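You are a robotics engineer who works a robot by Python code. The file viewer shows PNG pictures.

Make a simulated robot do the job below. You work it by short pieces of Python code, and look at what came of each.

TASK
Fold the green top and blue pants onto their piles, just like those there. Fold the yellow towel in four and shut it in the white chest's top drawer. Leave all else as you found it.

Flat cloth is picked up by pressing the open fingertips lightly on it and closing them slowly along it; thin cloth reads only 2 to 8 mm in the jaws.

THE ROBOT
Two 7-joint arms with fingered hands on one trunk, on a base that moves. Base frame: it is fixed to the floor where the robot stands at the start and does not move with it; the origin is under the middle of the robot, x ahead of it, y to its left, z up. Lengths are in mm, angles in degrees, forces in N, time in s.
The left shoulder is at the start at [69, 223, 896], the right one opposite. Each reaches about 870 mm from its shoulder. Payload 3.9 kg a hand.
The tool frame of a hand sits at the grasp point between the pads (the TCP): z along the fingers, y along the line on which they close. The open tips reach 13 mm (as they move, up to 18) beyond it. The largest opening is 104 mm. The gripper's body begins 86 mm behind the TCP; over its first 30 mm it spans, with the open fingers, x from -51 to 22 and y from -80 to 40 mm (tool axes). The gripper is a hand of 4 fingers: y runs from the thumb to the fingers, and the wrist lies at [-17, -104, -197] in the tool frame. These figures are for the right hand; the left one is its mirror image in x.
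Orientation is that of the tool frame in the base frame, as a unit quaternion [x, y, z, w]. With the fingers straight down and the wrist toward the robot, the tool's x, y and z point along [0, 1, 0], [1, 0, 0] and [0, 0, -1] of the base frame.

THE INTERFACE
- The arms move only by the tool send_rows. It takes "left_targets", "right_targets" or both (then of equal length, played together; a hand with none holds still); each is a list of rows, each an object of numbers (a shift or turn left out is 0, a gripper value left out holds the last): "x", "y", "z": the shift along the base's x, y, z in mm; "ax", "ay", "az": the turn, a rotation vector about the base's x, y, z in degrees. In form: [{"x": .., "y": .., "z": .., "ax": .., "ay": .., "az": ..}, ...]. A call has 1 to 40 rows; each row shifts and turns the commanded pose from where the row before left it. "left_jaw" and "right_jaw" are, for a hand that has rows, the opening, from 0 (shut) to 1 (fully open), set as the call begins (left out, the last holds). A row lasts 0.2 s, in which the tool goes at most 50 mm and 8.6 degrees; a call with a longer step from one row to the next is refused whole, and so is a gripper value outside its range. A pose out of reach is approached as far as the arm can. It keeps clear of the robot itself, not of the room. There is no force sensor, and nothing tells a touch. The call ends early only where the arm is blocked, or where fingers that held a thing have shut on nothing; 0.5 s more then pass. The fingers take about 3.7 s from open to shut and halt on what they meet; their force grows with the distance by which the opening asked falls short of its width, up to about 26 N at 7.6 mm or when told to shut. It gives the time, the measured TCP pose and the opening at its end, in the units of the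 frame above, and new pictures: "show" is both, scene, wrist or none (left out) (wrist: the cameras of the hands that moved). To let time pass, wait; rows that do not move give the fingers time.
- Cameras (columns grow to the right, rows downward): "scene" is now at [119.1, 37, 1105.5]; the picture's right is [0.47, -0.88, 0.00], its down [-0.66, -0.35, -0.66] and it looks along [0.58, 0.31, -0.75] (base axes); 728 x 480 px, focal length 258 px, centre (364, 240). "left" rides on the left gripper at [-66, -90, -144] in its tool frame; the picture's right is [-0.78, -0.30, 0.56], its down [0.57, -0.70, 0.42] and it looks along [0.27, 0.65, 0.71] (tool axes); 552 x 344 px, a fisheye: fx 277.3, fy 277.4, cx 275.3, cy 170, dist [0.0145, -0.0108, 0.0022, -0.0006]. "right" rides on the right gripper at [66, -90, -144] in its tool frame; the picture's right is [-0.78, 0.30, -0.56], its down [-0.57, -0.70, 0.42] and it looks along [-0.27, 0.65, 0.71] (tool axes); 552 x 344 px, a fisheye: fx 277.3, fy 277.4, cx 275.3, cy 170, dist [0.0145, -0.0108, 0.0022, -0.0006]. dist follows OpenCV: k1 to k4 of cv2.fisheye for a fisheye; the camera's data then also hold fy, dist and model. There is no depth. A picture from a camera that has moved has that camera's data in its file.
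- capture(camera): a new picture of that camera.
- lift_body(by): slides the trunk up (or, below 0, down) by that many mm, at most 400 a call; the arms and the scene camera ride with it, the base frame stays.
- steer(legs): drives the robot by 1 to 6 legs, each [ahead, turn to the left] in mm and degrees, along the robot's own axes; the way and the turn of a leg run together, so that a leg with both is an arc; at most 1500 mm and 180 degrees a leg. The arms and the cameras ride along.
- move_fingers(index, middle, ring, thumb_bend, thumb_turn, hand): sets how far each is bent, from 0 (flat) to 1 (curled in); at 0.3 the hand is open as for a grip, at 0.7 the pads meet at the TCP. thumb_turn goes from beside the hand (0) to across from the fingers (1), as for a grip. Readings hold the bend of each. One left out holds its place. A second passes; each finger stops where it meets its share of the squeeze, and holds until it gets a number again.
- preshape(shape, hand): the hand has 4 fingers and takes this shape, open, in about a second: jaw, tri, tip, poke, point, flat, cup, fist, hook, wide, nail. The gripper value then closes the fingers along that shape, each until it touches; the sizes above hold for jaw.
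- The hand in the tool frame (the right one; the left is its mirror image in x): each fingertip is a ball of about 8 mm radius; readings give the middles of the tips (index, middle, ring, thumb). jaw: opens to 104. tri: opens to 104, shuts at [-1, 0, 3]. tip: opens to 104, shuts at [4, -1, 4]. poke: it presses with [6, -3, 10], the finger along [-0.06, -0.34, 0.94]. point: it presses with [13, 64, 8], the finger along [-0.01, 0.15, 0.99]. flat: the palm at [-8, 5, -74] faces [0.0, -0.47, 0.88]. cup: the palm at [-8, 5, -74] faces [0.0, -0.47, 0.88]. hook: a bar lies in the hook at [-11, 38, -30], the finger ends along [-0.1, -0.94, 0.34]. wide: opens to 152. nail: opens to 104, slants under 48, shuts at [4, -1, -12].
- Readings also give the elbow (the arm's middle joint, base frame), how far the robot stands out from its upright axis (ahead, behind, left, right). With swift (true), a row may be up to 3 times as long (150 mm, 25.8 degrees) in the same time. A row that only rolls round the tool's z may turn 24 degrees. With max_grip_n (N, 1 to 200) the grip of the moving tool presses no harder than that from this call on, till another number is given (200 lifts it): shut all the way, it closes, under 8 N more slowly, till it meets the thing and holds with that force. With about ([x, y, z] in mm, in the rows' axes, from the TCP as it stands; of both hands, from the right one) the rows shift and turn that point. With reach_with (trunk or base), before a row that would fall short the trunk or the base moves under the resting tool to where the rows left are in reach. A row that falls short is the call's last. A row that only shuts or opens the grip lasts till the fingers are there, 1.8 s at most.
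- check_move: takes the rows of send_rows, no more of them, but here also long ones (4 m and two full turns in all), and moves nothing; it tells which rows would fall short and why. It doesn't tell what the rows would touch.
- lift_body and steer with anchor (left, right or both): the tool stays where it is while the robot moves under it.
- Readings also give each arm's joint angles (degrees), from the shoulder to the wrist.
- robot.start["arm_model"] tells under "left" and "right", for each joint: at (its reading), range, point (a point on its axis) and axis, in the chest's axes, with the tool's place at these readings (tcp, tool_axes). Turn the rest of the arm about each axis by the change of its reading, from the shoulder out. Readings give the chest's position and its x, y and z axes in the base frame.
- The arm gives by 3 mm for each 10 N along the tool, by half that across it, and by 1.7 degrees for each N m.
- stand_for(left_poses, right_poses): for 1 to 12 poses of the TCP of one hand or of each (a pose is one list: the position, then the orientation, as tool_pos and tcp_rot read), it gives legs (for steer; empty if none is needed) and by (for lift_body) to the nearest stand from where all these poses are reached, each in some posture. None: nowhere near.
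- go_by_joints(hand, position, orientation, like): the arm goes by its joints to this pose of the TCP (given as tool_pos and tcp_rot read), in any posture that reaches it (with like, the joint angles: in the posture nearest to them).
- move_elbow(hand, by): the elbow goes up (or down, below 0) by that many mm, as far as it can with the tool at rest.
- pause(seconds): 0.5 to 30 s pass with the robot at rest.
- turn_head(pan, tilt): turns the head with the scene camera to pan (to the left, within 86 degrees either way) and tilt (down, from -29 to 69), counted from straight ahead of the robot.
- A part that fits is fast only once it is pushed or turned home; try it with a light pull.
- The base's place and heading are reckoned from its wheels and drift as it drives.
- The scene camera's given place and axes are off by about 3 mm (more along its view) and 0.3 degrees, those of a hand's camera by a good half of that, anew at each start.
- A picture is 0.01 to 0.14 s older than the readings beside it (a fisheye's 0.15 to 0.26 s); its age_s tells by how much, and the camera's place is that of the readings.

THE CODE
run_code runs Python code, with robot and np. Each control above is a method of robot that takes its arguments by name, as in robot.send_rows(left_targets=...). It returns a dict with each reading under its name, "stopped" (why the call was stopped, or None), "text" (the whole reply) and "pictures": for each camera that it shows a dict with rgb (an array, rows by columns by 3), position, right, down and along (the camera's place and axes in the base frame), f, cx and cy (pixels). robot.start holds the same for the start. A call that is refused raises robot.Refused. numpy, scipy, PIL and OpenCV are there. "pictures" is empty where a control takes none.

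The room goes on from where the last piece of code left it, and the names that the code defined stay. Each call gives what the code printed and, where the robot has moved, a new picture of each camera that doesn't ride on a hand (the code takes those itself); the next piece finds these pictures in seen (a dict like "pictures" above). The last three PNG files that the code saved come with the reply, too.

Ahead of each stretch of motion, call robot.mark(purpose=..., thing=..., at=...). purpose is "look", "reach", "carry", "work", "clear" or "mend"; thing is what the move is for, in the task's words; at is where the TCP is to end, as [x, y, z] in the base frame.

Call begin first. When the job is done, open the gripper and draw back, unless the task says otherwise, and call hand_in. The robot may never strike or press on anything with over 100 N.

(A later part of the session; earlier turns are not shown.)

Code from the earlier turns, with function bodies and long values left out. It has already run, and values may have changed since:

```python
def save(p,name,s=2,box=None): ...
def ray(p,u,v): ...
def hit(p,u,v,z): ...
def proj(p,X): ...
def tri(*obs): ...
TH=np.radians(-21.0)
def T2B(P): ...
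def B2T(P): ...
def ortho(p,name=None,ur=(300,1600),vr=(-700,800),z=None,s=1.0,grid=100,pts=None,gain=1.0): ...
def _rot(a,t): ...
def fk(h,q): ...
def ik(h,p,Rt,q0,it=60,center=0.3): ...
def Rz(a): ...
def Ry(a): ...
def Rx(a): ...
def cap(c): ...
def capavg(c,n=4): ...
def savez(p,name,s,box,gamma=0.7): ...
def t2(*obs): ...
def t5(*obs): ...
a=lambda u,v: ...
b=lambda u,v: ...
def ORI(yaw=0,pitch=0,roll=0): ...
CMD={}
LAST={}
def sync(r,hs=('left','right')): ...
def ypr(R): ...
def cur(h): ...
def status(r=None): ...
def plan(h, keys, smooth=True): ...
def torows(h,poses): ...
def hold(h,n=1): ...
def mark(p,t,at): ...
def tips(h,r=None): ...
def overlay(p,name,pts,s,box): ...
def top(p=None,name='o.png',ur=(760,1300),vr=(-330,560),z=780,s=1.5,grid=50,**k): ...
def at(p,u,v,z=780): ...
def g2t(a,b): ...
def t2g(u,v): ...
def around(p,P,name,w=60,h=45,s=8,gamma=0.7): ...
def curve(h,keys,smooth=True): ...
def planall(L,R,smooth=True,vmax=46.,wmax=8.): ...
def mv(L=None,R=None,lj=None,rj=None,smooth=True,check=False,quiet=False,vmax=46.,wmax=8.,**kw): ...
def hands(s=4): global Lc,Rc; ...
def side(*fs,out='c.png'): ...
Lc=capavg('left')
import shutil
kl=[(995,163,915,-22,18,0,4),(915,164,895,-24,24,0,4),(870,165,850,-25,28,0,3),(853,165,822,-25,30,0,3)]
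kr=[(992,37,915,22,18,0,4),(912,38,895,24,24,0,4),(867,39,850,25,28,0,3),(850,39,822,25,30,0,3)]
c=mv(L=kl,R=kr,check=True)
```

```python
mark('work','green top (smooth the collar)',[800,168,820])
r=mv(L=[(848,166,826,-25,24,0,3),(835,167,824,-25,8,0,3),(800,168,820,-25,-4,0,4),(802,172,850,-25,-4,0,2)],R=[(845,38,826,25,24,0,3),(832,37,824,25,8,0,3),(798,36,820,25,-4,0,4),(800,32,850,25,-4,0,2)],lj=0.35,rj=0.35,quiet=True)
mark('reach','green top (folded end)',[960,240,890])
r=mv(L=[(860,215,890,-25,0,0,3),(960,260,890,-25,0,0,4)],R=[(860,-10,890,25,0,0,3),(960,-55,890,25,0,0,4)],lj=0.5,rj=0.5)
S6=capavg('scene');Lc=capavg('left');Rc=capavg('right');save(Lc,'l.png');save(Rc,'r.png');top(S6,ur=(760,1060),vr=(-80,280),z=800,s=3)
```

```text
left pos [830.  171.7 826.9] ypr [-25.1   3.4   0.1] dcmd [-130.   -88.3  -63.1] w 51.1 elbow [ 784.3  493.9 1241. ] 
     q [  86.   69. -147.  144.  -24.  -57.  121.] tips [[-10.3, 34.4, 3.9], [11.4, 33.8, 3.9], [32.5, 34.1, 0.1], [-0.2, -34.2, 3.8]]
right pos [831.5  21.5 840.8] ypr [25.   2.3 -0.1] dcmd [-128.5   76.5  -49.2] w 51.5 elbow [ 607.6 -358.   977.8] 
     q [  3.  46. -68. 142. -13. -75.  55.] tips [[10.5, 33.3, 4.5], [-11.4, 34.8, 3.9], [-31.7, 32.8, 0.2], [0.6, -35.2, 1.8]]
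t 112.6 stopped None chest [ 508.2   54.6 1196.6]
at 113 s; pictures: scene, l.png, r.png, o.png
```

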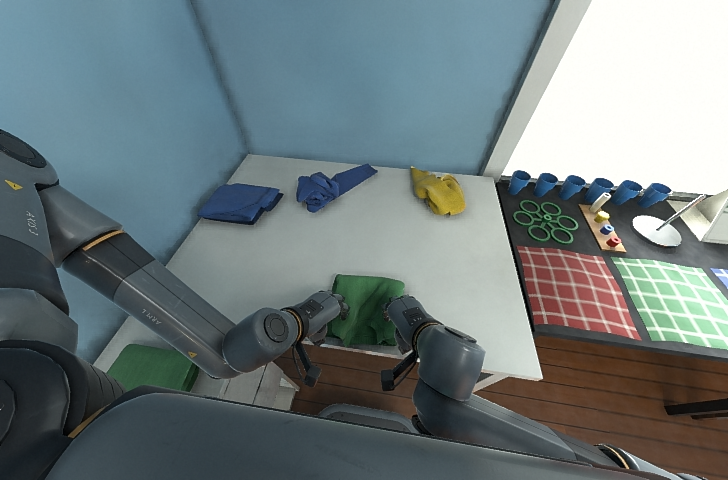

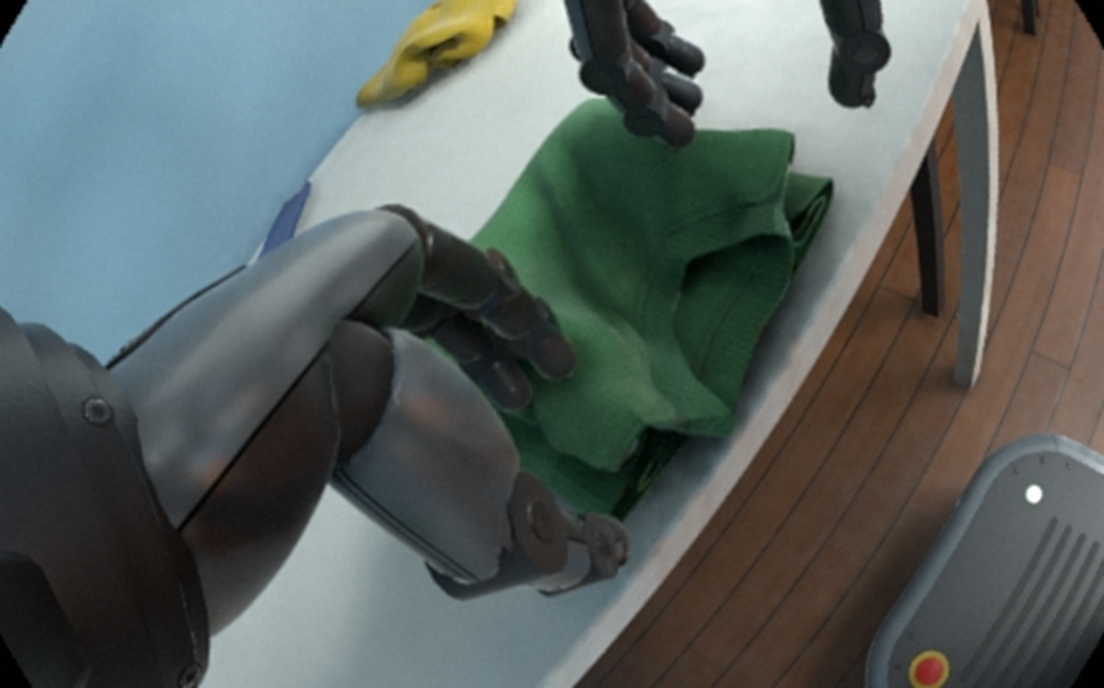

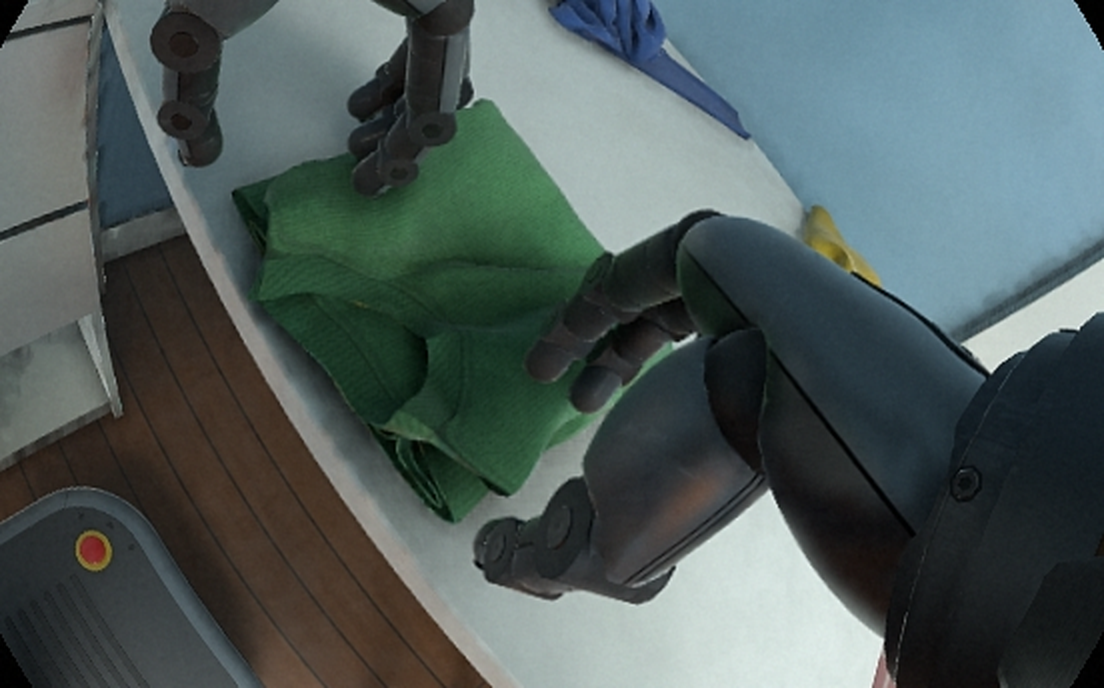

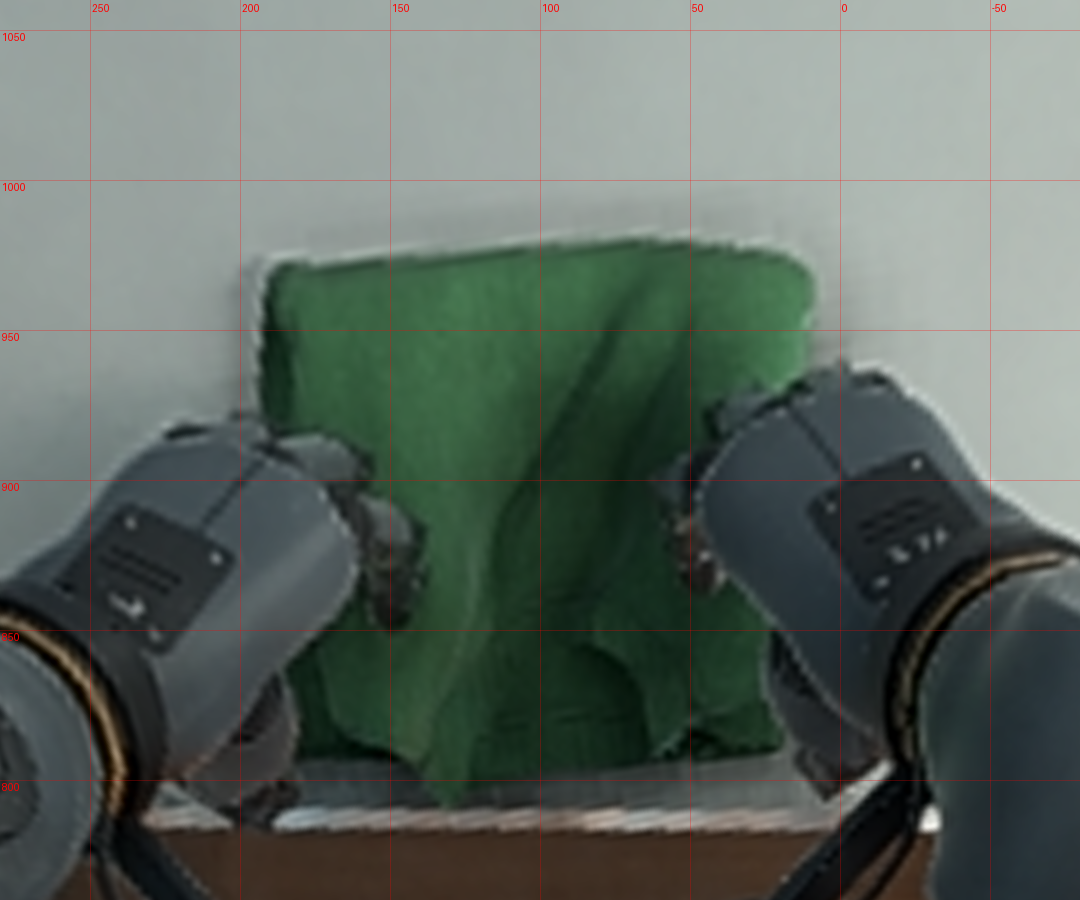

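```python
print(r['text'][:600]);print([k for k in r.keys()])
sync(r)
_mv_old=mv
def mv(L=None,R=None,lj=None,rj=None,smooth=True,check=False,quiet=False,vmax=46.,wmax=8.,force=False,**kw):
    PS,n=planall(L,R,smooth,vmax,wmax)
    st=int(np.ceil(n/39))
    a={h+'_targets':torows(h,PS[h][st-1::st]+([PS[h][-1]] if n%st else [])) for h in PS}
    c=robot.check_move(**a)
    ok='every row is in reach' in c['text']
    if check: print('rows',n,'|',c['text'].split('\nleft fingertips')[0].split('\nright fingertips')[0]);return ok
    if not ok and not force: print(c['text']);raise RuntimeError('not in reach; nothing moved')
    for i in range(0,n,40):
        a={h+'_targets':torows(h,PS[h][i:i+40]) for h in PS}
        if i==0 and lj is not None:a['left_jaw']=lj
        if i==0 and rj is not None:a['right_jaw']=rj
        r=robot.send_rows(**a,**kw)
        for h in PS: CMD[h]=PS[h][i:i+40][-1]
        LAST.update({k:v for k,v in r.items() if k not in('pictures','text')})
        off=max(np.linalg.norm(np.array(r[h+'_tool_pos'])-CMD[h][0]) for h in PS)
        if r['stopped'] or off>15 or 'short' in r['text']:
            status(r);print(r['text'][:400]); sync(r,list(PS));raise RuntimeError('stopped: '+str(r['stopped']))
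    if not quiet: status(r)
    return r
print(cur('left'),cur('right'))
kl=[(860,185,860,-25,0,0,3),(965,160,860,-22,-2,0,4)]
kr=[(860,15,860,25,0,0,3),(968,45,860,22,-2,0,4)]
mv(L=kl,R=kr,check=True)
```

```text
t: 112.6
left_tool_pos: [836.4, -137.2, 826.9]
left_tcp_rot: [0.927, 0.374, 0.012, 0.027]
left_grip_width: 51.1
left_shape: jaw
left_bend: [0.5, 0.5, 0.5, 0.5, 1.0]
left_fingertips: [[-10.3, 34.4, 3.9], [11.4, 33.8, 3.9], [32.5, 34.1, 0.1], [-0.2, -34.2, 3.8]]
left_joint angles: [85.5, 69.2, -147.0, 143.7, -24.5, -56.6, 121.2]
left_elbow: [909.2, 180.0, 1241.0]
left hand out of reach, approached as far as the arm can: row 1 (row 1: joint 3, 4 at its end (1 is at the shoulder); short by 21.0 mm and 1.0 degrees)
right_tool_pos: [784.0, -277.9, 840.8]
right_tcp_rot: [0.682, 0.731, 0.014, 0.014]
r
['stopped', 'text', 't', 'left_tool_pos', 'left_tcp_rot', 'left_grip_width', 'left_shape', 'left_bend', 'left_fingertips', 'left_joint angles', 'left_elbow', 'left hand out of reach, approached as far as the arm can', 'right_tool_pos', 'right_tcp_rot', 'right_grip_width', 'right_shape', 'right_bend', 'right_fingertips', 'right_joint angles', 'right_elbow', "left joints allow a turn about the tool's z of", "right joints allow a turn about the tool's z of", 'trunk travel left (down, up)', 'robot x, y, heading', 'stands out', 'chest position', 'chest axes', 'head pan, tilt', 'pictures']
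[830.  171.7 826.9 -25.1   3.4   0.1] [831.5  21.5 840.8  25.    2.3  -0.1]
rows 7 | left hand would fall short: row 1, 2 (row 1: joint 3, 4 at its end (1 is at the shoulder); short by 17.0 mm and 1.0 degrees; another posture of the arm reaches the last pose; with reach_with the robot looks for a place from which the rows are in reach)
at 113 s; pictures: scene
```

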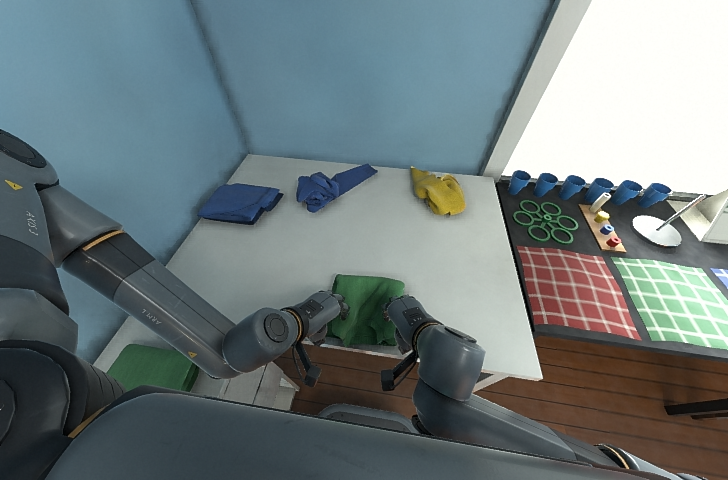

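```python
for kl in ([(880,172,842,-25,0,0,3),(965,160,850,-22,-2,0,4)],[(870,172,835,-25,3,0,3),(965,160,850,-22,-2,0,4)],[(850,172,840,-25,10,0,3),(965,160,850,-22,-2,0,4)],[(850,172,840,-40,3,0,3),(965,160,850,-22,-2,0,4)]):
    mv(L=kl,check=True)
```

```text
rows 7 | every row is in reach
rows 7 | every row is in reach
rows 7 | every row is in reach
rows 8 | every row is in reach
at 113 s; pictures: scene
```

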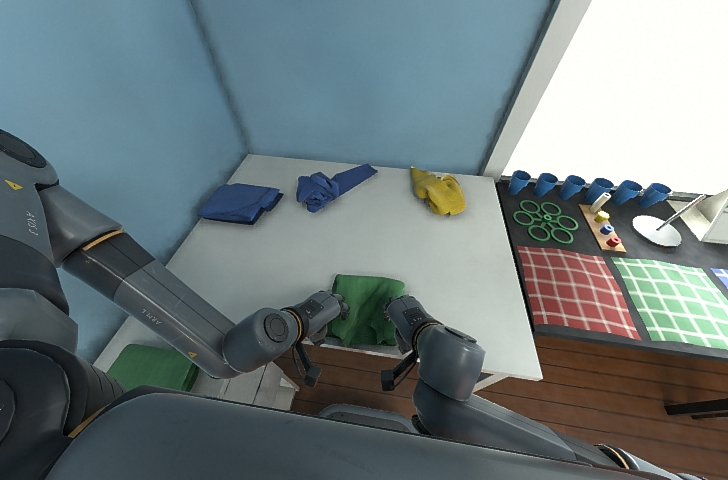

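```python
mark('reach','green top (folded end)',[953,157,792])
kl=[(880,174,843,-23,1,0,3),(950,160,848,-14,-4,0,3)]
kr=[(880,28,850,26,1,0,3),(962,50,848,31,-4,0,3)]
r=mv(L=kl,R=kr)
```

```text
left pos [951.8 159.6 847. ] ypr [-14.1  -3.6  -0.3] dcmd [ 1.8 -0.4 -1. ] w 51.3 elbow [ 800.6  476.5 1252. ] 
     q [  88.   67. -124.  134.   17.  -50.  107.] tips [[-10.3, 34.4, 3.9], [11.4, 33.8, 3.9], [32.5, 34.1, 0.1], [-0.2, -34.2, 3.8]]
right pos [961.8  49.7 847. ] ypr [30.9 -4.1  0.2] dcmd [-0.2 -0.3 -1. ] w 51.7 elbow [ 721.5 -307.9  980. ] 
     q [ 25.  36. -56. 124.  20. -77.  42.] tips [[10.5, 33.3, 4.5], [-11.4, 34.8, 3.9], [-31.7, 32.8, 0.2], [0.6, -35.2, 1.8]]
t 115.2 stopped None chest [ 507.7   54.5 1194.9]
at 115 s; pictures: scene
```

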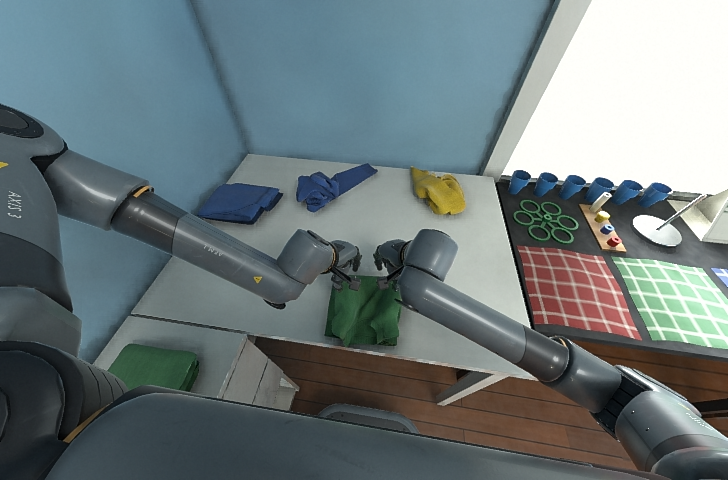

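```python
mark('mend','green top (left elbow back down)',[950,160,848])
r=robot.move_elbow(hand='left',by=-240);sync(r,['left']);status(r)
S6=capavg('scene');top(S6,ur=(760,1060),vr=(-80,280),z=800,s=3)
hands()
```

```text
left pos [952.  160.1 847.3] ypr [-14.3  -3.9   0.1] dcmd [0. 0. 0.] w 51.3 elbow [ 676.8  489.  1019.9] 
     q [ 18.  53. -53. 133.  17. -75.  58.] tips [[-10.3, 34.4, 3.9], [11.4, 33.8, 3.9], [32.5, 34.1, 0.1], [-0.2, -34.2, 3.8]]
right pos [962.1  50.  846.6] ypr [30.9 -4.1  0.2] dcmd [ 0.1  0.  -1.4] w 51.7 elbow [ 723.8 -309.2  982.9] 
     q [ 25.  37. -56. 124.  20. -77.  43.] tips [[10.5, 33.3, 4.5], [-11.4, 34.8, 3.9], [-31.7, 32.8, 0.2], [0.6, -35.2, 1.8]]
t 117.5 stopped None chest [ 507.9   54.5 1195.3]
at 117 s; pictures: scene, o.png, h.png
```

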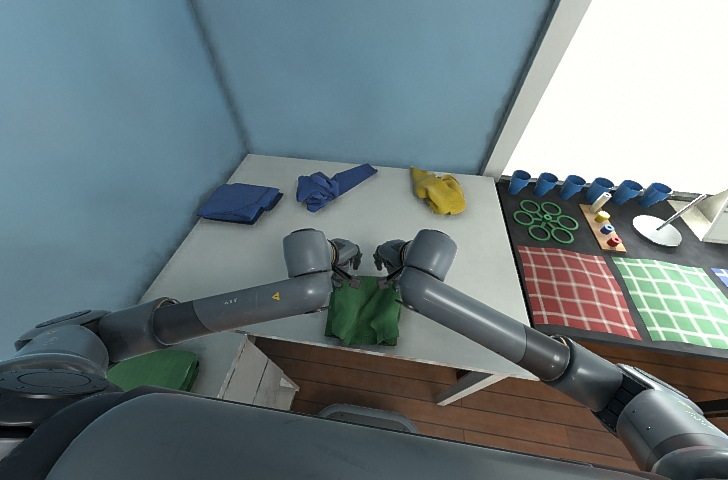

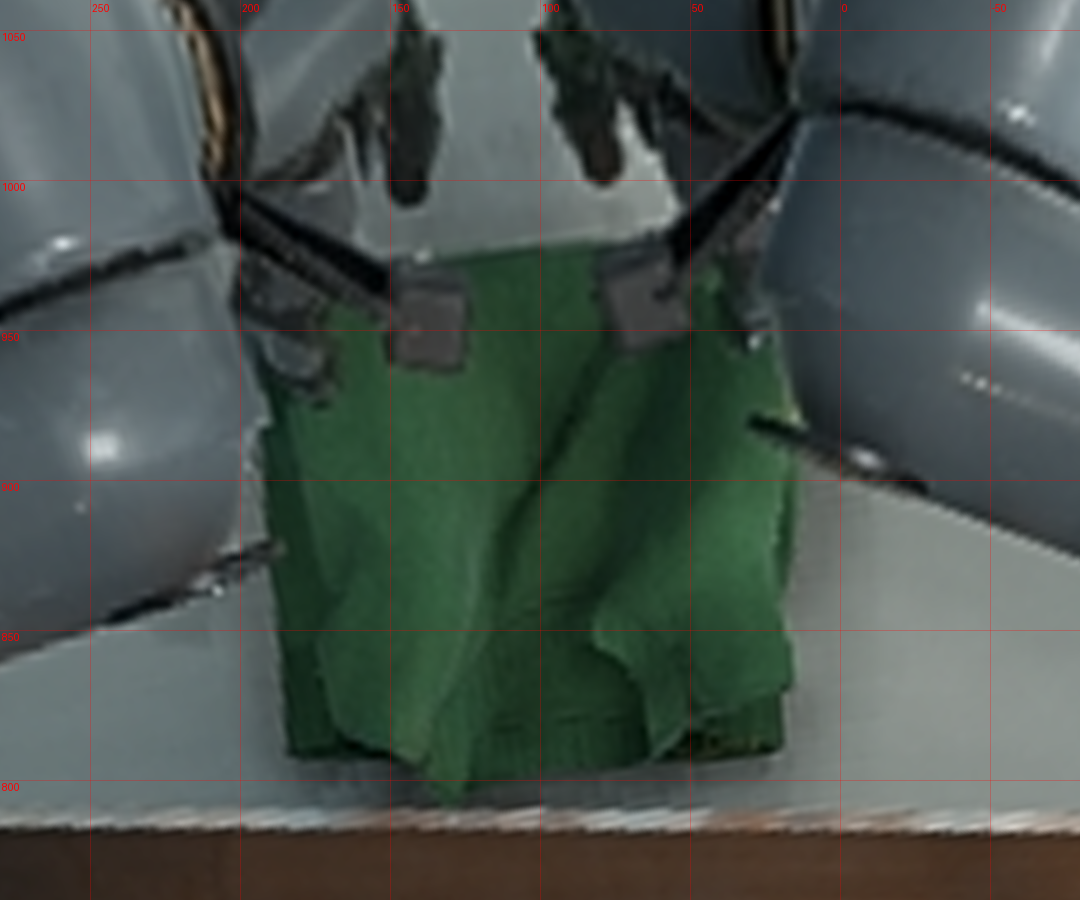

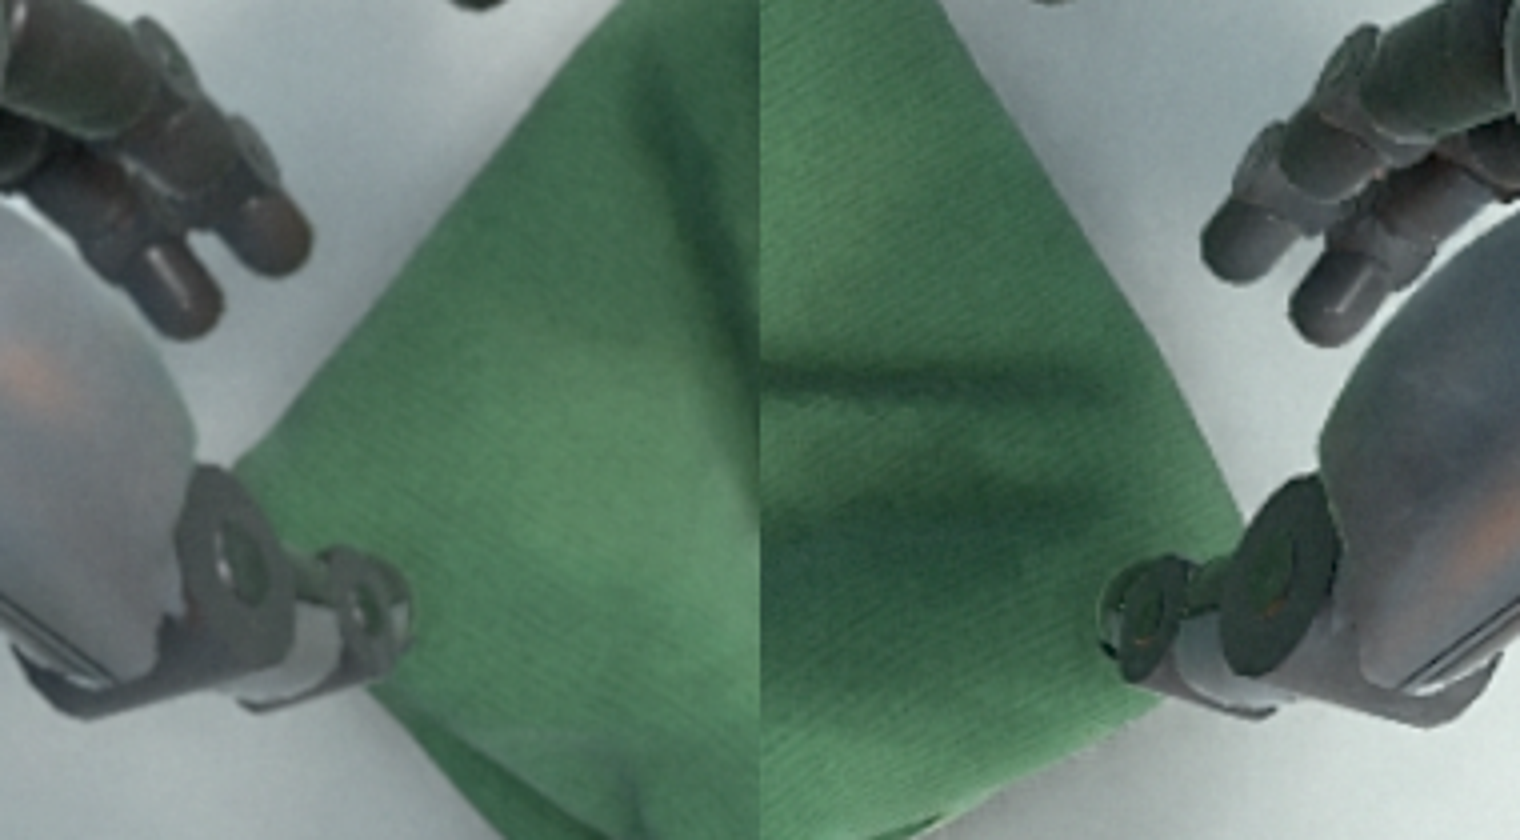

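```python
mark('reach','green top (folded end)',[955,154,792])
r=mv(L=[(956,154,815,-12,-5,0,2),(956,154,792,-12,-5,0,3)],R=[(967,53,815,32,-5,0,2),(967,53,793,32,-5,0,3)])
hands();shutil.move('h.png','h0.png');print(B2T(tips('left')),B2T(tips('right')))
```

```text
left pos [955.6 152.7 796.3] ypr [-12.1  -4.7  -0.2] dcmd [-0.4 -1.3  4.3] w 52.9 elbow [ 672.1  472.5 1000. ] 
     q [ 17.  48. -57. 125.  12. -71.  60.] tips [[-10.3, 34.4, 3.9], [11.4, 33.8, 3.9], [32.5, 34.1, 0.1], [0.5, -34.9, 2.8]]
right pos [967.1  53.6 798.6] ypr [31.9 -5.6 -0. ] dcmd [0.1 0.6 5.6] w 53.6 elbow [ 720.4 -299.8  974.7] 
     q [ 24.  34. -59. 116.  18. -71.  41.] tips [[10.5, 33.3, 4.5], [-11.4, 34.8, 3.9], [-31.7, 32.8, 0.2], [-0.7, -36.2, 2.4]]
t 118.9 stopped None chest [ 506.    54.7 1195.7]
[[986.6 135.5 789.6]
 [990.6 156.8 789.6]
 [995.6 177.4 793.3]
 [921.4 160.5 796.4]] [[ 989.3   79.8  790.9]
 [1002.2   62.1  791.3]
 [1011.6   44.   795.2]
 [ 936.7   33.9  799.8]]
at 119 s; pictures: scene, h0.png
```

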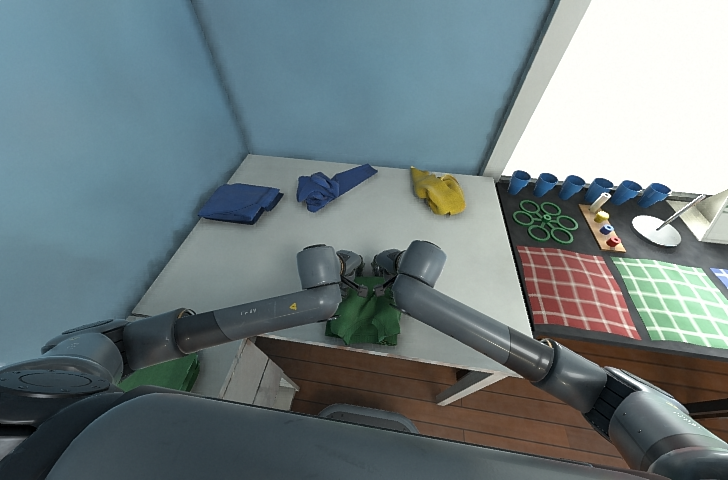

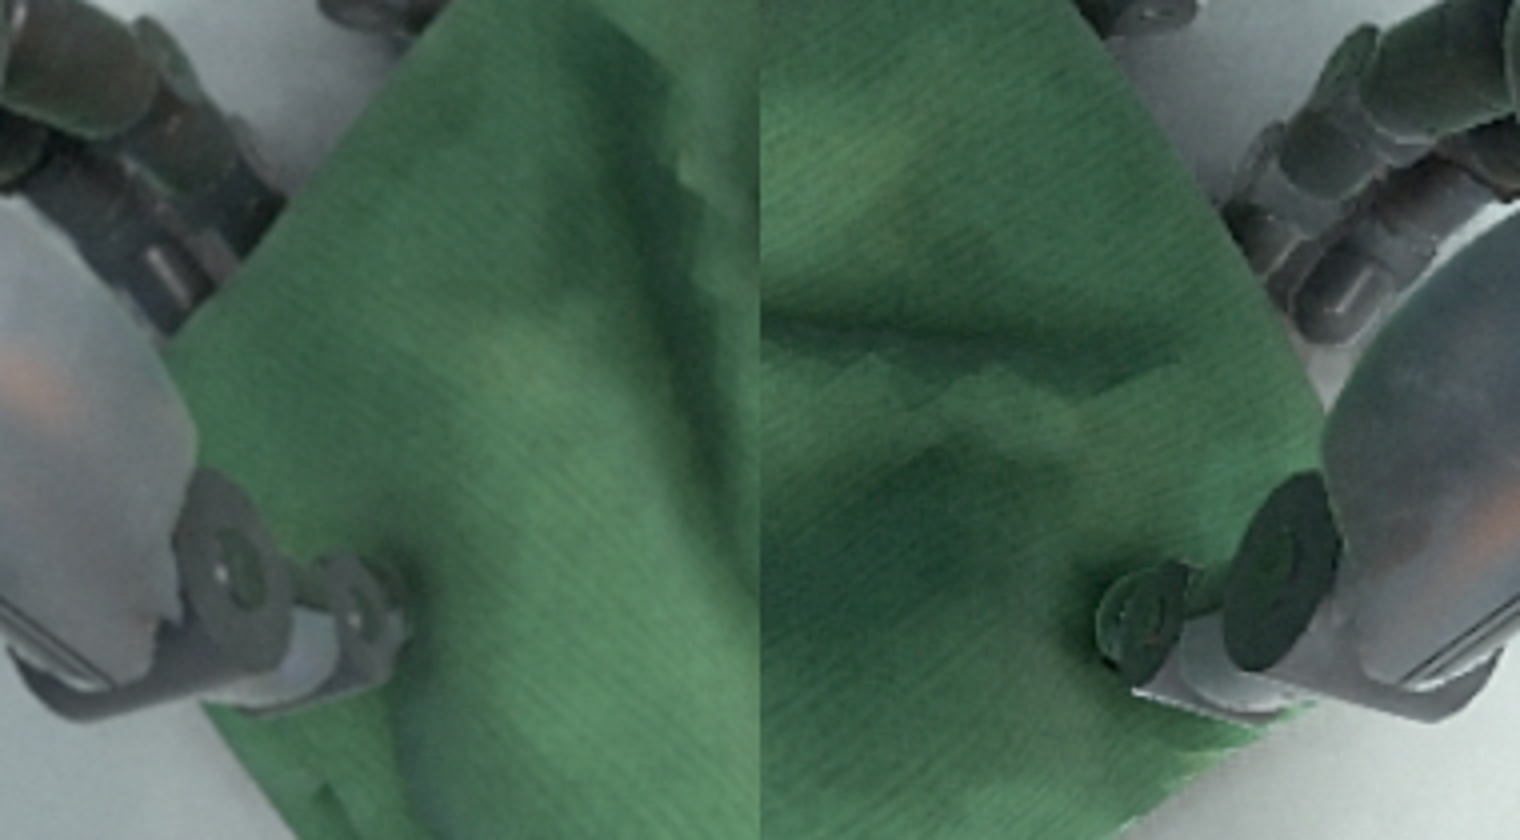

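```python
mark('work','green top (grip the fold)',[934,159,795])
r=mv(L=[(934,159,795,-12,-5,0,8),(934,159,795,-12,-5,0,4)],R=[(948,41,797,32,-5,0,8),(948,41,797,32,-5,0,4)],lj=0,rj=0,smooth=False)
hands();shutil.move('h.png','h0.png')
mark('carry','green top',[925,160,900])
r=mv(L=[(930,160,830,-12,-5,0,4),(922,161,900,-12,-5,0,4)],R=[(942,41,830,32,-5,0,4),(932,40,900,32,-5,0,4)])
hands();save(Lc,'l.png')
```

```text
left pos [933.6 156.3 798.8] ypr [-11.8  -4.5  -0.4] dcmd [-0.4 -2.7  3.8] w 6.8 elbow [ 656.2  481.  1002. ] 
     q [ 14.  50. -57. 129.   9. -72.  61.] tips [[-7.7, 10.2, 4.0], [11.0, 9.7, 3.9], [29.8, 3.6, 0.4], [1.5, -13.3, 1.8]]
right pos [947.6  43.5 802.1] ypr [32.  -4.9  0.2] dcmd [-0.4  2.5  5.1] w 2.3 elbow [ 704.2 -314.4  974.9] 
     q [ 21.  37. -59. 121.  16. -71.  42.] tips [[8.4, 9.7, 6.1], [-10.6, 7.9, 5.6], [-30.5, 3.7, 1.4], [-1.0, -15.4, 3.3]]
t 121.8 stopped None chest [ 506.2   54.2 1195.4]
left pos [921.8 158.1 899.6] ypr [-11.6  -4.6  -0.8] dcmd [-0.2 -2.9 -0.4] w 0.0 elbow [ 675.   493.6 1025.1] 
     q [ 18.  54. -49. 143.  20. -86.  61.] tips [[-7.4, 9.3, 5.2], [11.2, 8.7, 5.7], [28.5, 0.3, 1.3], [1.1, -14.8, 3.1]]
right pos [930.7  42.5 898.5] ypr [32.1 -5.1  0.4] dcmd [-1.3  2.5 -1.5] w 0.2 elbow [ 725.6 -319.2  992. ] 
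     q [ 26.  39. -53. 134.  24. -86.  44.] tips [[8.4, 9.7, 6.1], [-10.6, 7.9, 5.6], [-29.8, 3.0, 1.7], [-1.3, -13.9, 3.7]]
t 125.7 stopped None chest [ 507.8   54.6 1195.9]
at 127 s; pictures: scene, h0.png, h.png, l.png
```

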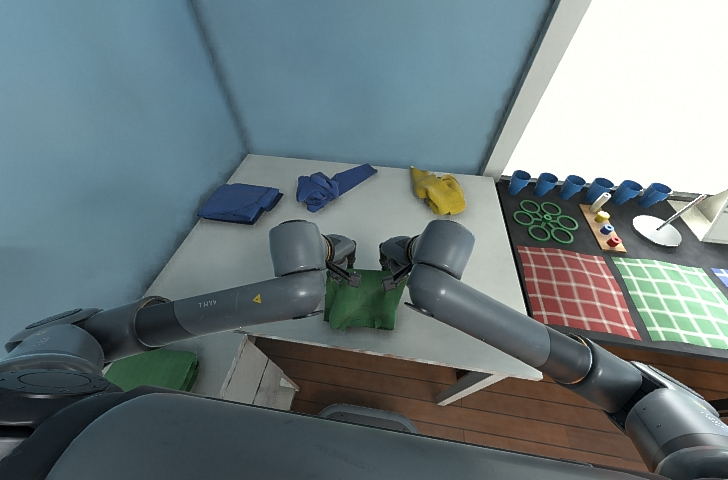

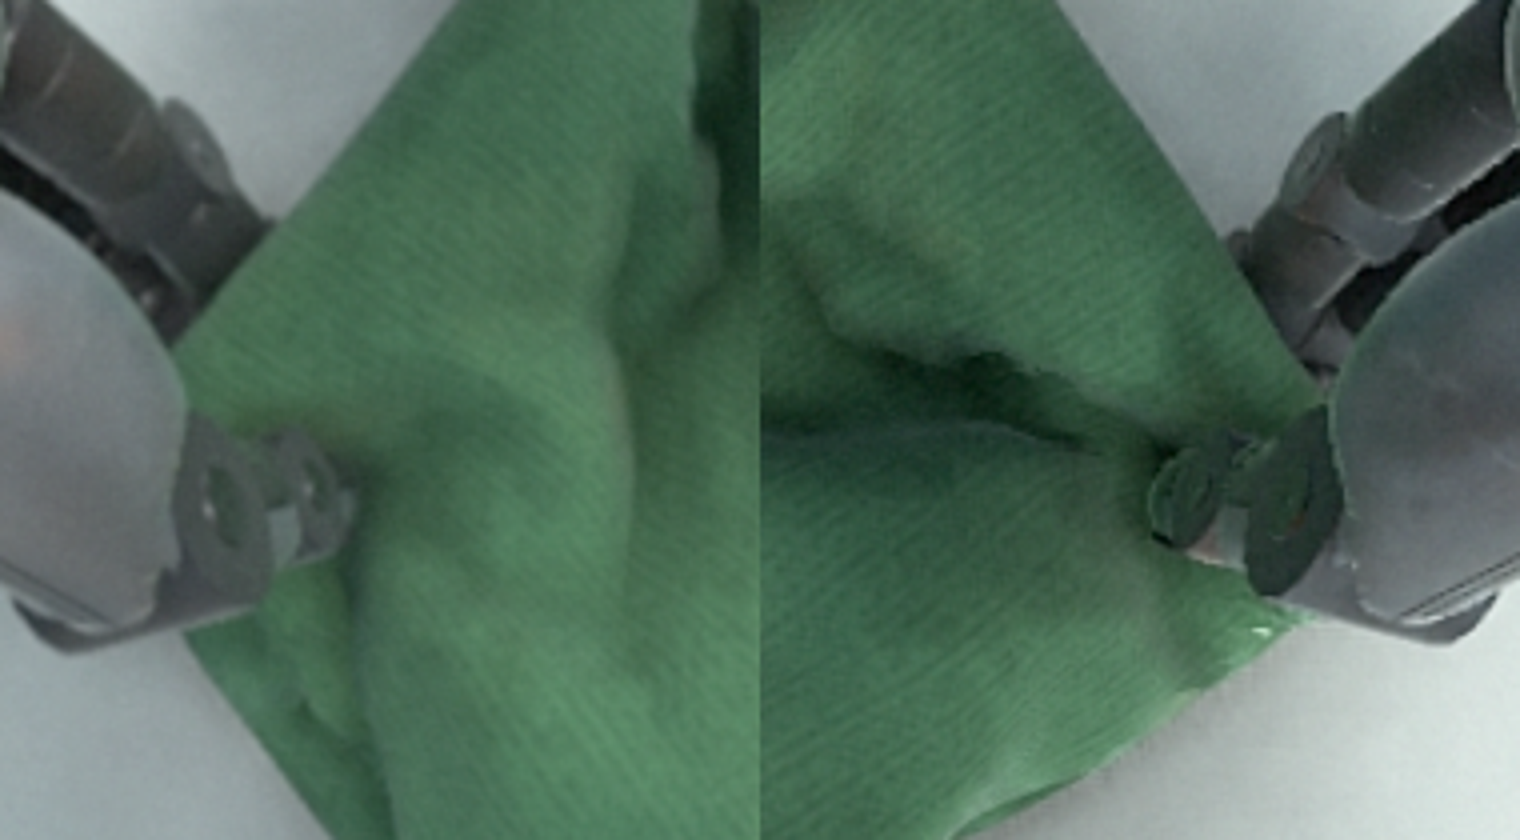

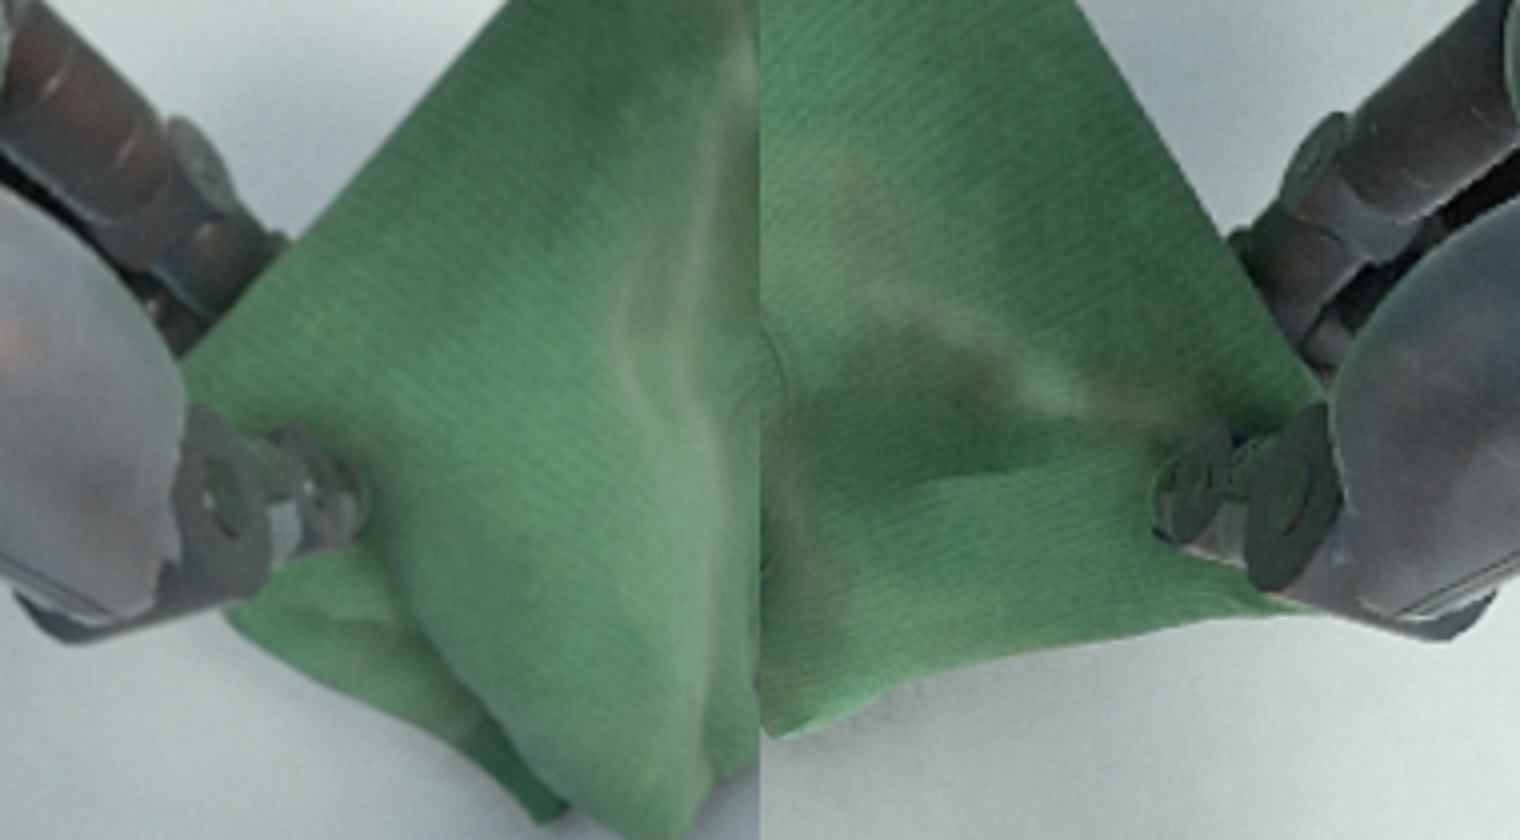

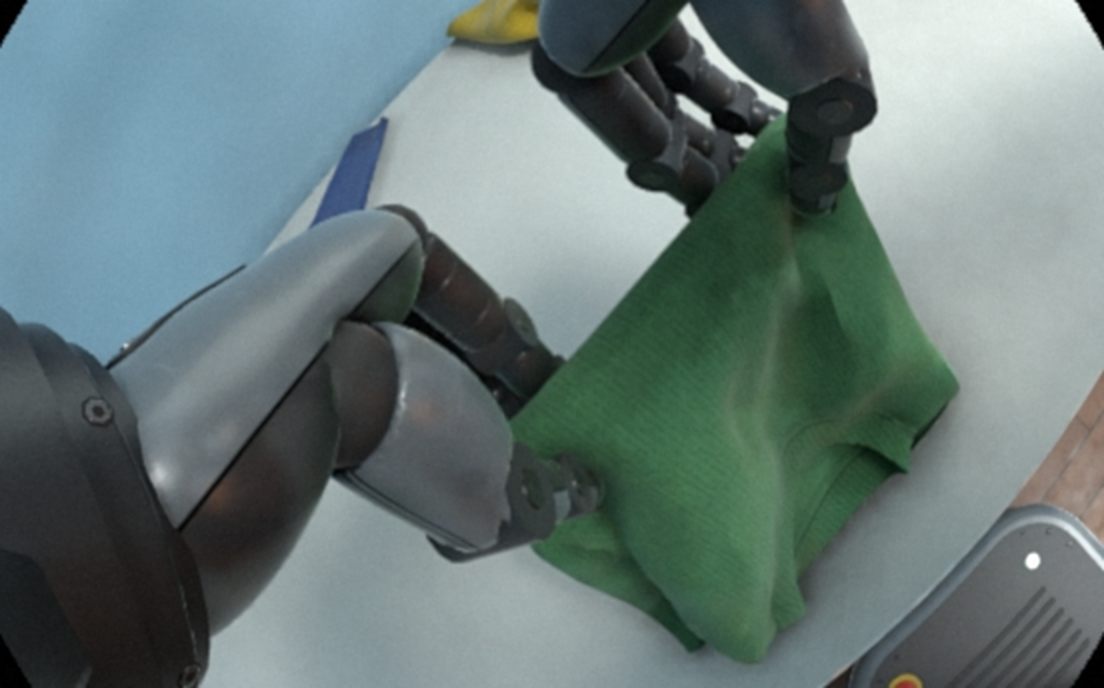

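```python
status();print(cur('left'),cur('right'))
def sim(h,poses,stand,cz,q0,verbose=True):
    # poses in table frame (u,v,z,yaw,pitch,roll); stand=(u,v,heading in table frame)
    Rb=Rz(np.degrees(TH)+stand[2]);ob=T2B([stand[0],stand[1],cz]);q=np.array(q0,float);out=[]
    for x in poses:
        q,e,a,P=ik(h,Rb.T@(T2B(x[:3])-ob),Rb.T@ORI(*x[3:6]),q,40,center=0.1)
        W=B2T(P@Rb.T+ob);out.append((q,e,a,W))
        if verbose: print(h,np.array(x[:6]),'q',np.round(q),'err',round(e),round(a),'elbow',np.round(W[3]),'wrist',np.round(W[5]))
    return out
for hd in (60,70):
    print('heading',hd)
    sim('left',[(590,586,1005,-12,-5,0),(650,586,920,-8,-15,0),(705,586,850,-8,-25,0)],(508,54,hd),1260,[18,50,-30,110,70,-80,-30])
    sim('right',[(600,470,1005,32,-5,0),(660,470,920,34,-15,0),(715,470,850,34,-25,0)],(508,54,hd),1260,[26,39,-53,120,0,-80,80])
```

```text
left pos [921.8 158.1 899.6] ypr [-11.6  -4.6  -0.8] dcmd [-0.2 -2.9 -0.4] w 0.0 elbow [ 675.   493.6 1025.1] 
     q [ 18.  54. -49. 143.  20. -86.  61.] tips [[-7.4, 9.3, 5.2], [11.2, 8.7, 5.7], [28.5, 0.3, 1.3], [1.1, -14.8, 3.1]]
right pos [930.7  42.5 898.5] ypr [32.1 -5.1  0.4] dcmd [-1.3  2.5 -1.5] w 0.2 elbow [ 725.6 -319.2  992. ] 
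     q [ 26.  39. -53. 134.  24. -86.  44.] tips [[8.4, 9.7, 6.1], [-10.6, 7.9, 5.6], [-29.8, 3.0, 1.7], [-1.3, -13.9, 3.7]]
t 125.7 stopped None chest [ 507.8   54.6 1195.9]
[922. 161. 900. -12.  -5.   0.] [932.  40. 900.  32.  -5.   0.]
heading 60
left [ 590  586 1005  -12   -5    0] q [ 24.  58. -20. 120.  82. -79. -26.] err 0 0 elbow [ 211.  449. 1131.] wrist [ 508.  620. 1210.]
left [650 586 920  -8 -15   0] q [ 36.  49. -42. 108.  67. -76. -17.] err 0 0 elbow [ 278.  474. 1117.] wrist [ 603.  610. 1137.]
left [705 586 850  -8 -25   0] q [ 46.  35. -57.  88.  60. -75. -14.] err 0 0 elbow [ 367.  483. 1109.] wrist [ 696.  604. 1072.]
right [ 600  470 1005   32   -5    0] q [  36.  -10.  -62.  101.   -6. -114.   93.] err 54 14 elbow [ 741.  194. 1036.] wrist [ 533.  406. 1215.]
right [660 470 920  34 -15   0] q [  28.    2.  -56.  102.    2. -114.   89.] err 0 0 elbow [ 789.  147. 1010.] wrist [ 628.  428. 1137.]
right [715 470 850  34 -25   0] q [  27.   12.  -52.   97.   17. -102.   86.] err 0 0 elbow [ 833.  127. 1012.] wrist [ 715.  450. 1072.]
heading 70
left [ 590  586 1005  -12   -5    0] q [ 38.  47. -32. 111.  80. -81. -28.] err 0 0 elbow [ 220.  437. 1123.] wrist [ 508.  620. 1210.]
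left [650 586 920  -8 -15   0] q [ 47.  37. -51.  98.  67. -76. -20.] err 0 0 elbow [ 286.  456. 1118.] wrist [ 603.  610. 1137.]
left [705 586 850  -8 -25   0] q [ 56.  21. -63.  75.  63. -74. -19.] err 0 0 elbow [ 380.  456. 1120.] wrist [ 696.  604. 1072.]
right [ 600  470 1005   32   -5    0] q [  15.  -19.  -50.  102.  -39. -114.   73.] err 30 8 elbow [ 658.  161. 1007.] wrist [ 534.  409. 1212.]
right [660 470 920  34 -15   0] q [   7.  -12.  -40.  104.  -28. -110.   67.] err 0 0 elbow [685. 123. 986.] wrist [ 628.  428. 1137.]
right [715 470 850  34 -25   0] q [   8.   -4.  -30.  101.  -11. -104.   65.] err 0 0 elbow [728. 116. 978.] wrist [ 715.  450. 1072.]
at 127 s; pictures: none, as the robot has not moved
```

```python
for hd,cz in ((60,1340),(70,1340),(80,1340),(70,1400)):
    print('heading',hd,cz)
    sim('left',[(590,584,1000,-12,0,0),(650,584,920,-8,-10,0),(705,584,850,-8,-22,0)],(508,54,hd),cz,[18,50,-30,110,70,-80,-30])
    sim('right',[(600,470,1000,32,0,0),(660,470,920,34,-10,0),(715,470,850,34,-22,0)],(508,54,hd),cz,[26,39,-53,120,0,-80,80])
```

```text
heading 60 1340
left [ 590  584 1000  -12    0    0] q [ 15.  53. -22. 115.  77. -70. -36.] err 0 0 elbow [ 207.  416. 1171.] wrist [ 491.  622. 1197.]
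left [650 584 920  -8 -10   0] q [ 26.  42. -40. 101.  60. -68. -26.] err 0 0 elbow [ 278.  438. 1150.] wrist [ 584.  610. 1132.]
left [705 584 850  -8 -22   0] q [ 38.  27. -54.  77.  53. -68. -22.] err 0 0 elbow [ 378.  448. 1146.] wrist [ 684.  604. 1071.]
right [ 600  470 1000   32    0    0] q [  24.   -9.  -67.   92.  -20. -114.   93.] err 0 0 elbow [ 726.  146. 1085.] wrist [ 520.  400. 1197.]
right [660 470 920  34 -10   0] q [  18.   -0.  -59.   92.  -12. -100.   87.] err 0 0 elbow [ 759.  110. 1069.] wrist [ 612.  418. 1132.]
right [715 470 850  34 -22   0] q [ 19.   5. -51.  85.   3. -90.  81.] err 0 0 elbow [ 791.  106. 1072.] wrist [ 705.  443. 1071.]
heading 70 1340
left [ 590  584 1000  -12    0    0] q [ 28.  42. -32. 107.  75. -73. -38.] err 0 0 elbow [ 217.  403. 1160.] wrist [ 491.  622. 1197.]
left [650 584 920  -8 -10   0] q [ 37.  31. -48.  91.  61. -69. -29.] err 0 0 elbow [ 288.  420. 1150.] wrist [ 584.  610. 1132.]
left [705 584 850  -8 -22   0] q [ 48.  13. -60.  62.  56. -66. -28.] err 0 0 elbow [ 396.  423. 1161.] wrist [ 684.  604. 1071.]
right [ 600  470 1000   32    0    0] q [  12.   -8.  -57.   98.  -34. -113.   86.] err 0 0 elbow [ 701.  137. 1067.] wrist [ 520.  400. 1197.]
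right [660 470 920  34 -10   0] q [   6.   -2.  -47.   98.  -25. -100.   80.] err 0 0 elbow [ 726.  100. 1055.] wrist [ 612.  418. 1132.]
right [715 470 850  34 -22   0] q [  7.   3. -37.  92.  -8. -91.  75.] err 0 0 elbow [ 759.  101. 1055.] wrist [ 705.  443. 1071.]
heading 80 1340
left [ 590  584 1000  -12    0    0] q [ 39.  31. -41.  97.  74. -75. -41.] err 0 0 elbow [ 229.  388. 1163.] wrist [ 491.  622. 1197.]
left [650 584 920  -8 -10   0] q [ 46.  19. -55.  79.  63. -68. -34.] err 0 0 elbow [ 303.  401. 1162.] wrist [ 584.  610. 1132.]
left [705 584 850  -8 -22   0] q [ 59.  -4. -67.  40.  66. -61. -37.] err 0 0 elbow [ 434.  388. 1194.] wrist [ 684.  604. 1071.]
right [ 600  470 1000   32    0    0] q [   3.   -8.  -49.  104.  -43. -112.   82.] err 0 0 elbow [ 682.  130. 1059.] wrist [ 520.  400. 1197.]
right [660 470 920  34 -10   0] q [ -4.  -3. -38. 105. -32. -98.  76.] err 0 0 elbow [ 707.   96. 1052.] wrist [ 612.  418. 1132.]
right [715 470 850  34 -22   0] q [ -2.   2. -27.  99. -13. -91.  71.] err 0 0 elbow [ 742.   99. 1050.] wrist [ 705.  443. 1071.]
heading 70 1400
left [ 590  584 1000  -12    0    0] q [ 26.  39. -35. 100.  72. -69. -44.] err 0 0 elbow [ 226.  390. 1202.] wrist [ 491.  622. 1197.]
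left [650 584 920  -8 -10   0] q [ 34.  26. -49.  82.  58. -63. -35.] err 0 0 elbow [ 305.  405. 1192.] wrist [ 584.  610. 1132.]
left [705 584 850  -8 -22   0] q [ 48.   5. -60.  44.  57. -58. -36.] err 0 0 elbow [ 435.  401. 1215.] wrist [ 684.  604. 1071.]
right [ 600  470 1000   32    0    0] q [  16.   -1.  -63.   94.  -23. -109.   98.] err 0 0 elbow [ 740.  143. 1126.] wrist [ 520.  400. 1197.]
right [660 470 920  34 -10   0] q [ 11.   6. -55.  92. -15. -94.  92.] err 0 0 elbow [ 772.  111. 1118.] wrist [ 612.  418. 1132.]
right [715 470 850  34 -22   0] q [ 12.  11. -46.  83.   1. -82.  85.] err 0 0 elbow [ 798.  112. 1123.] wrist [ 705.  443. 1071.]
at 127 s; pictures: none, as the robot has not moved
```

```python
mark('carry','green top',[615,482,1050])
r=mv(L=[(938,158,912,-12,-5,0,2)],R=[(946,43,912,32,-5,0,2)],quiet=True)
r=robot.lift_body(by=140);sync(r);status(r)
hands();save(Lc,'l.png');save(Rc,'r.png')
```

```text
left pos [ 938.3  156.3 1051.2] ypr [-11.5  -4.8  -0.5] dcmd [0. 0. 0.] w 0.0 elbow [ 692.   488.3 1168. ] 
     q [ 21.  53. -48. 142.  24. -87.  60.] tips [[-7.4, 9.3, 5.2], [11.2, 8.7, 5.7], [28.5, 0.3, 1.3], [1.1, -14.8, 3.1]]
right pos [ 945.5   44.2 1049.5] ypr [31.9 -5.2  0.2] dcmd [0. 0. 0.] w 0.2 elbow [ 739.2 -312.9 1136. ] 
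     q [ 29.  38. -52. 133.  27. -87.  43.] tips [[8.4, 9.7, 6.1], [-10.6, 7.9, 5.6], [-29.8, 3.0, 1.7], [-1.3, -13.9, 3.7]]
t 130.5 stopped None chest [ 508.5   54.7 1334.7]
at 132 s; pictures: scene, h.png, l.png, r.png
```

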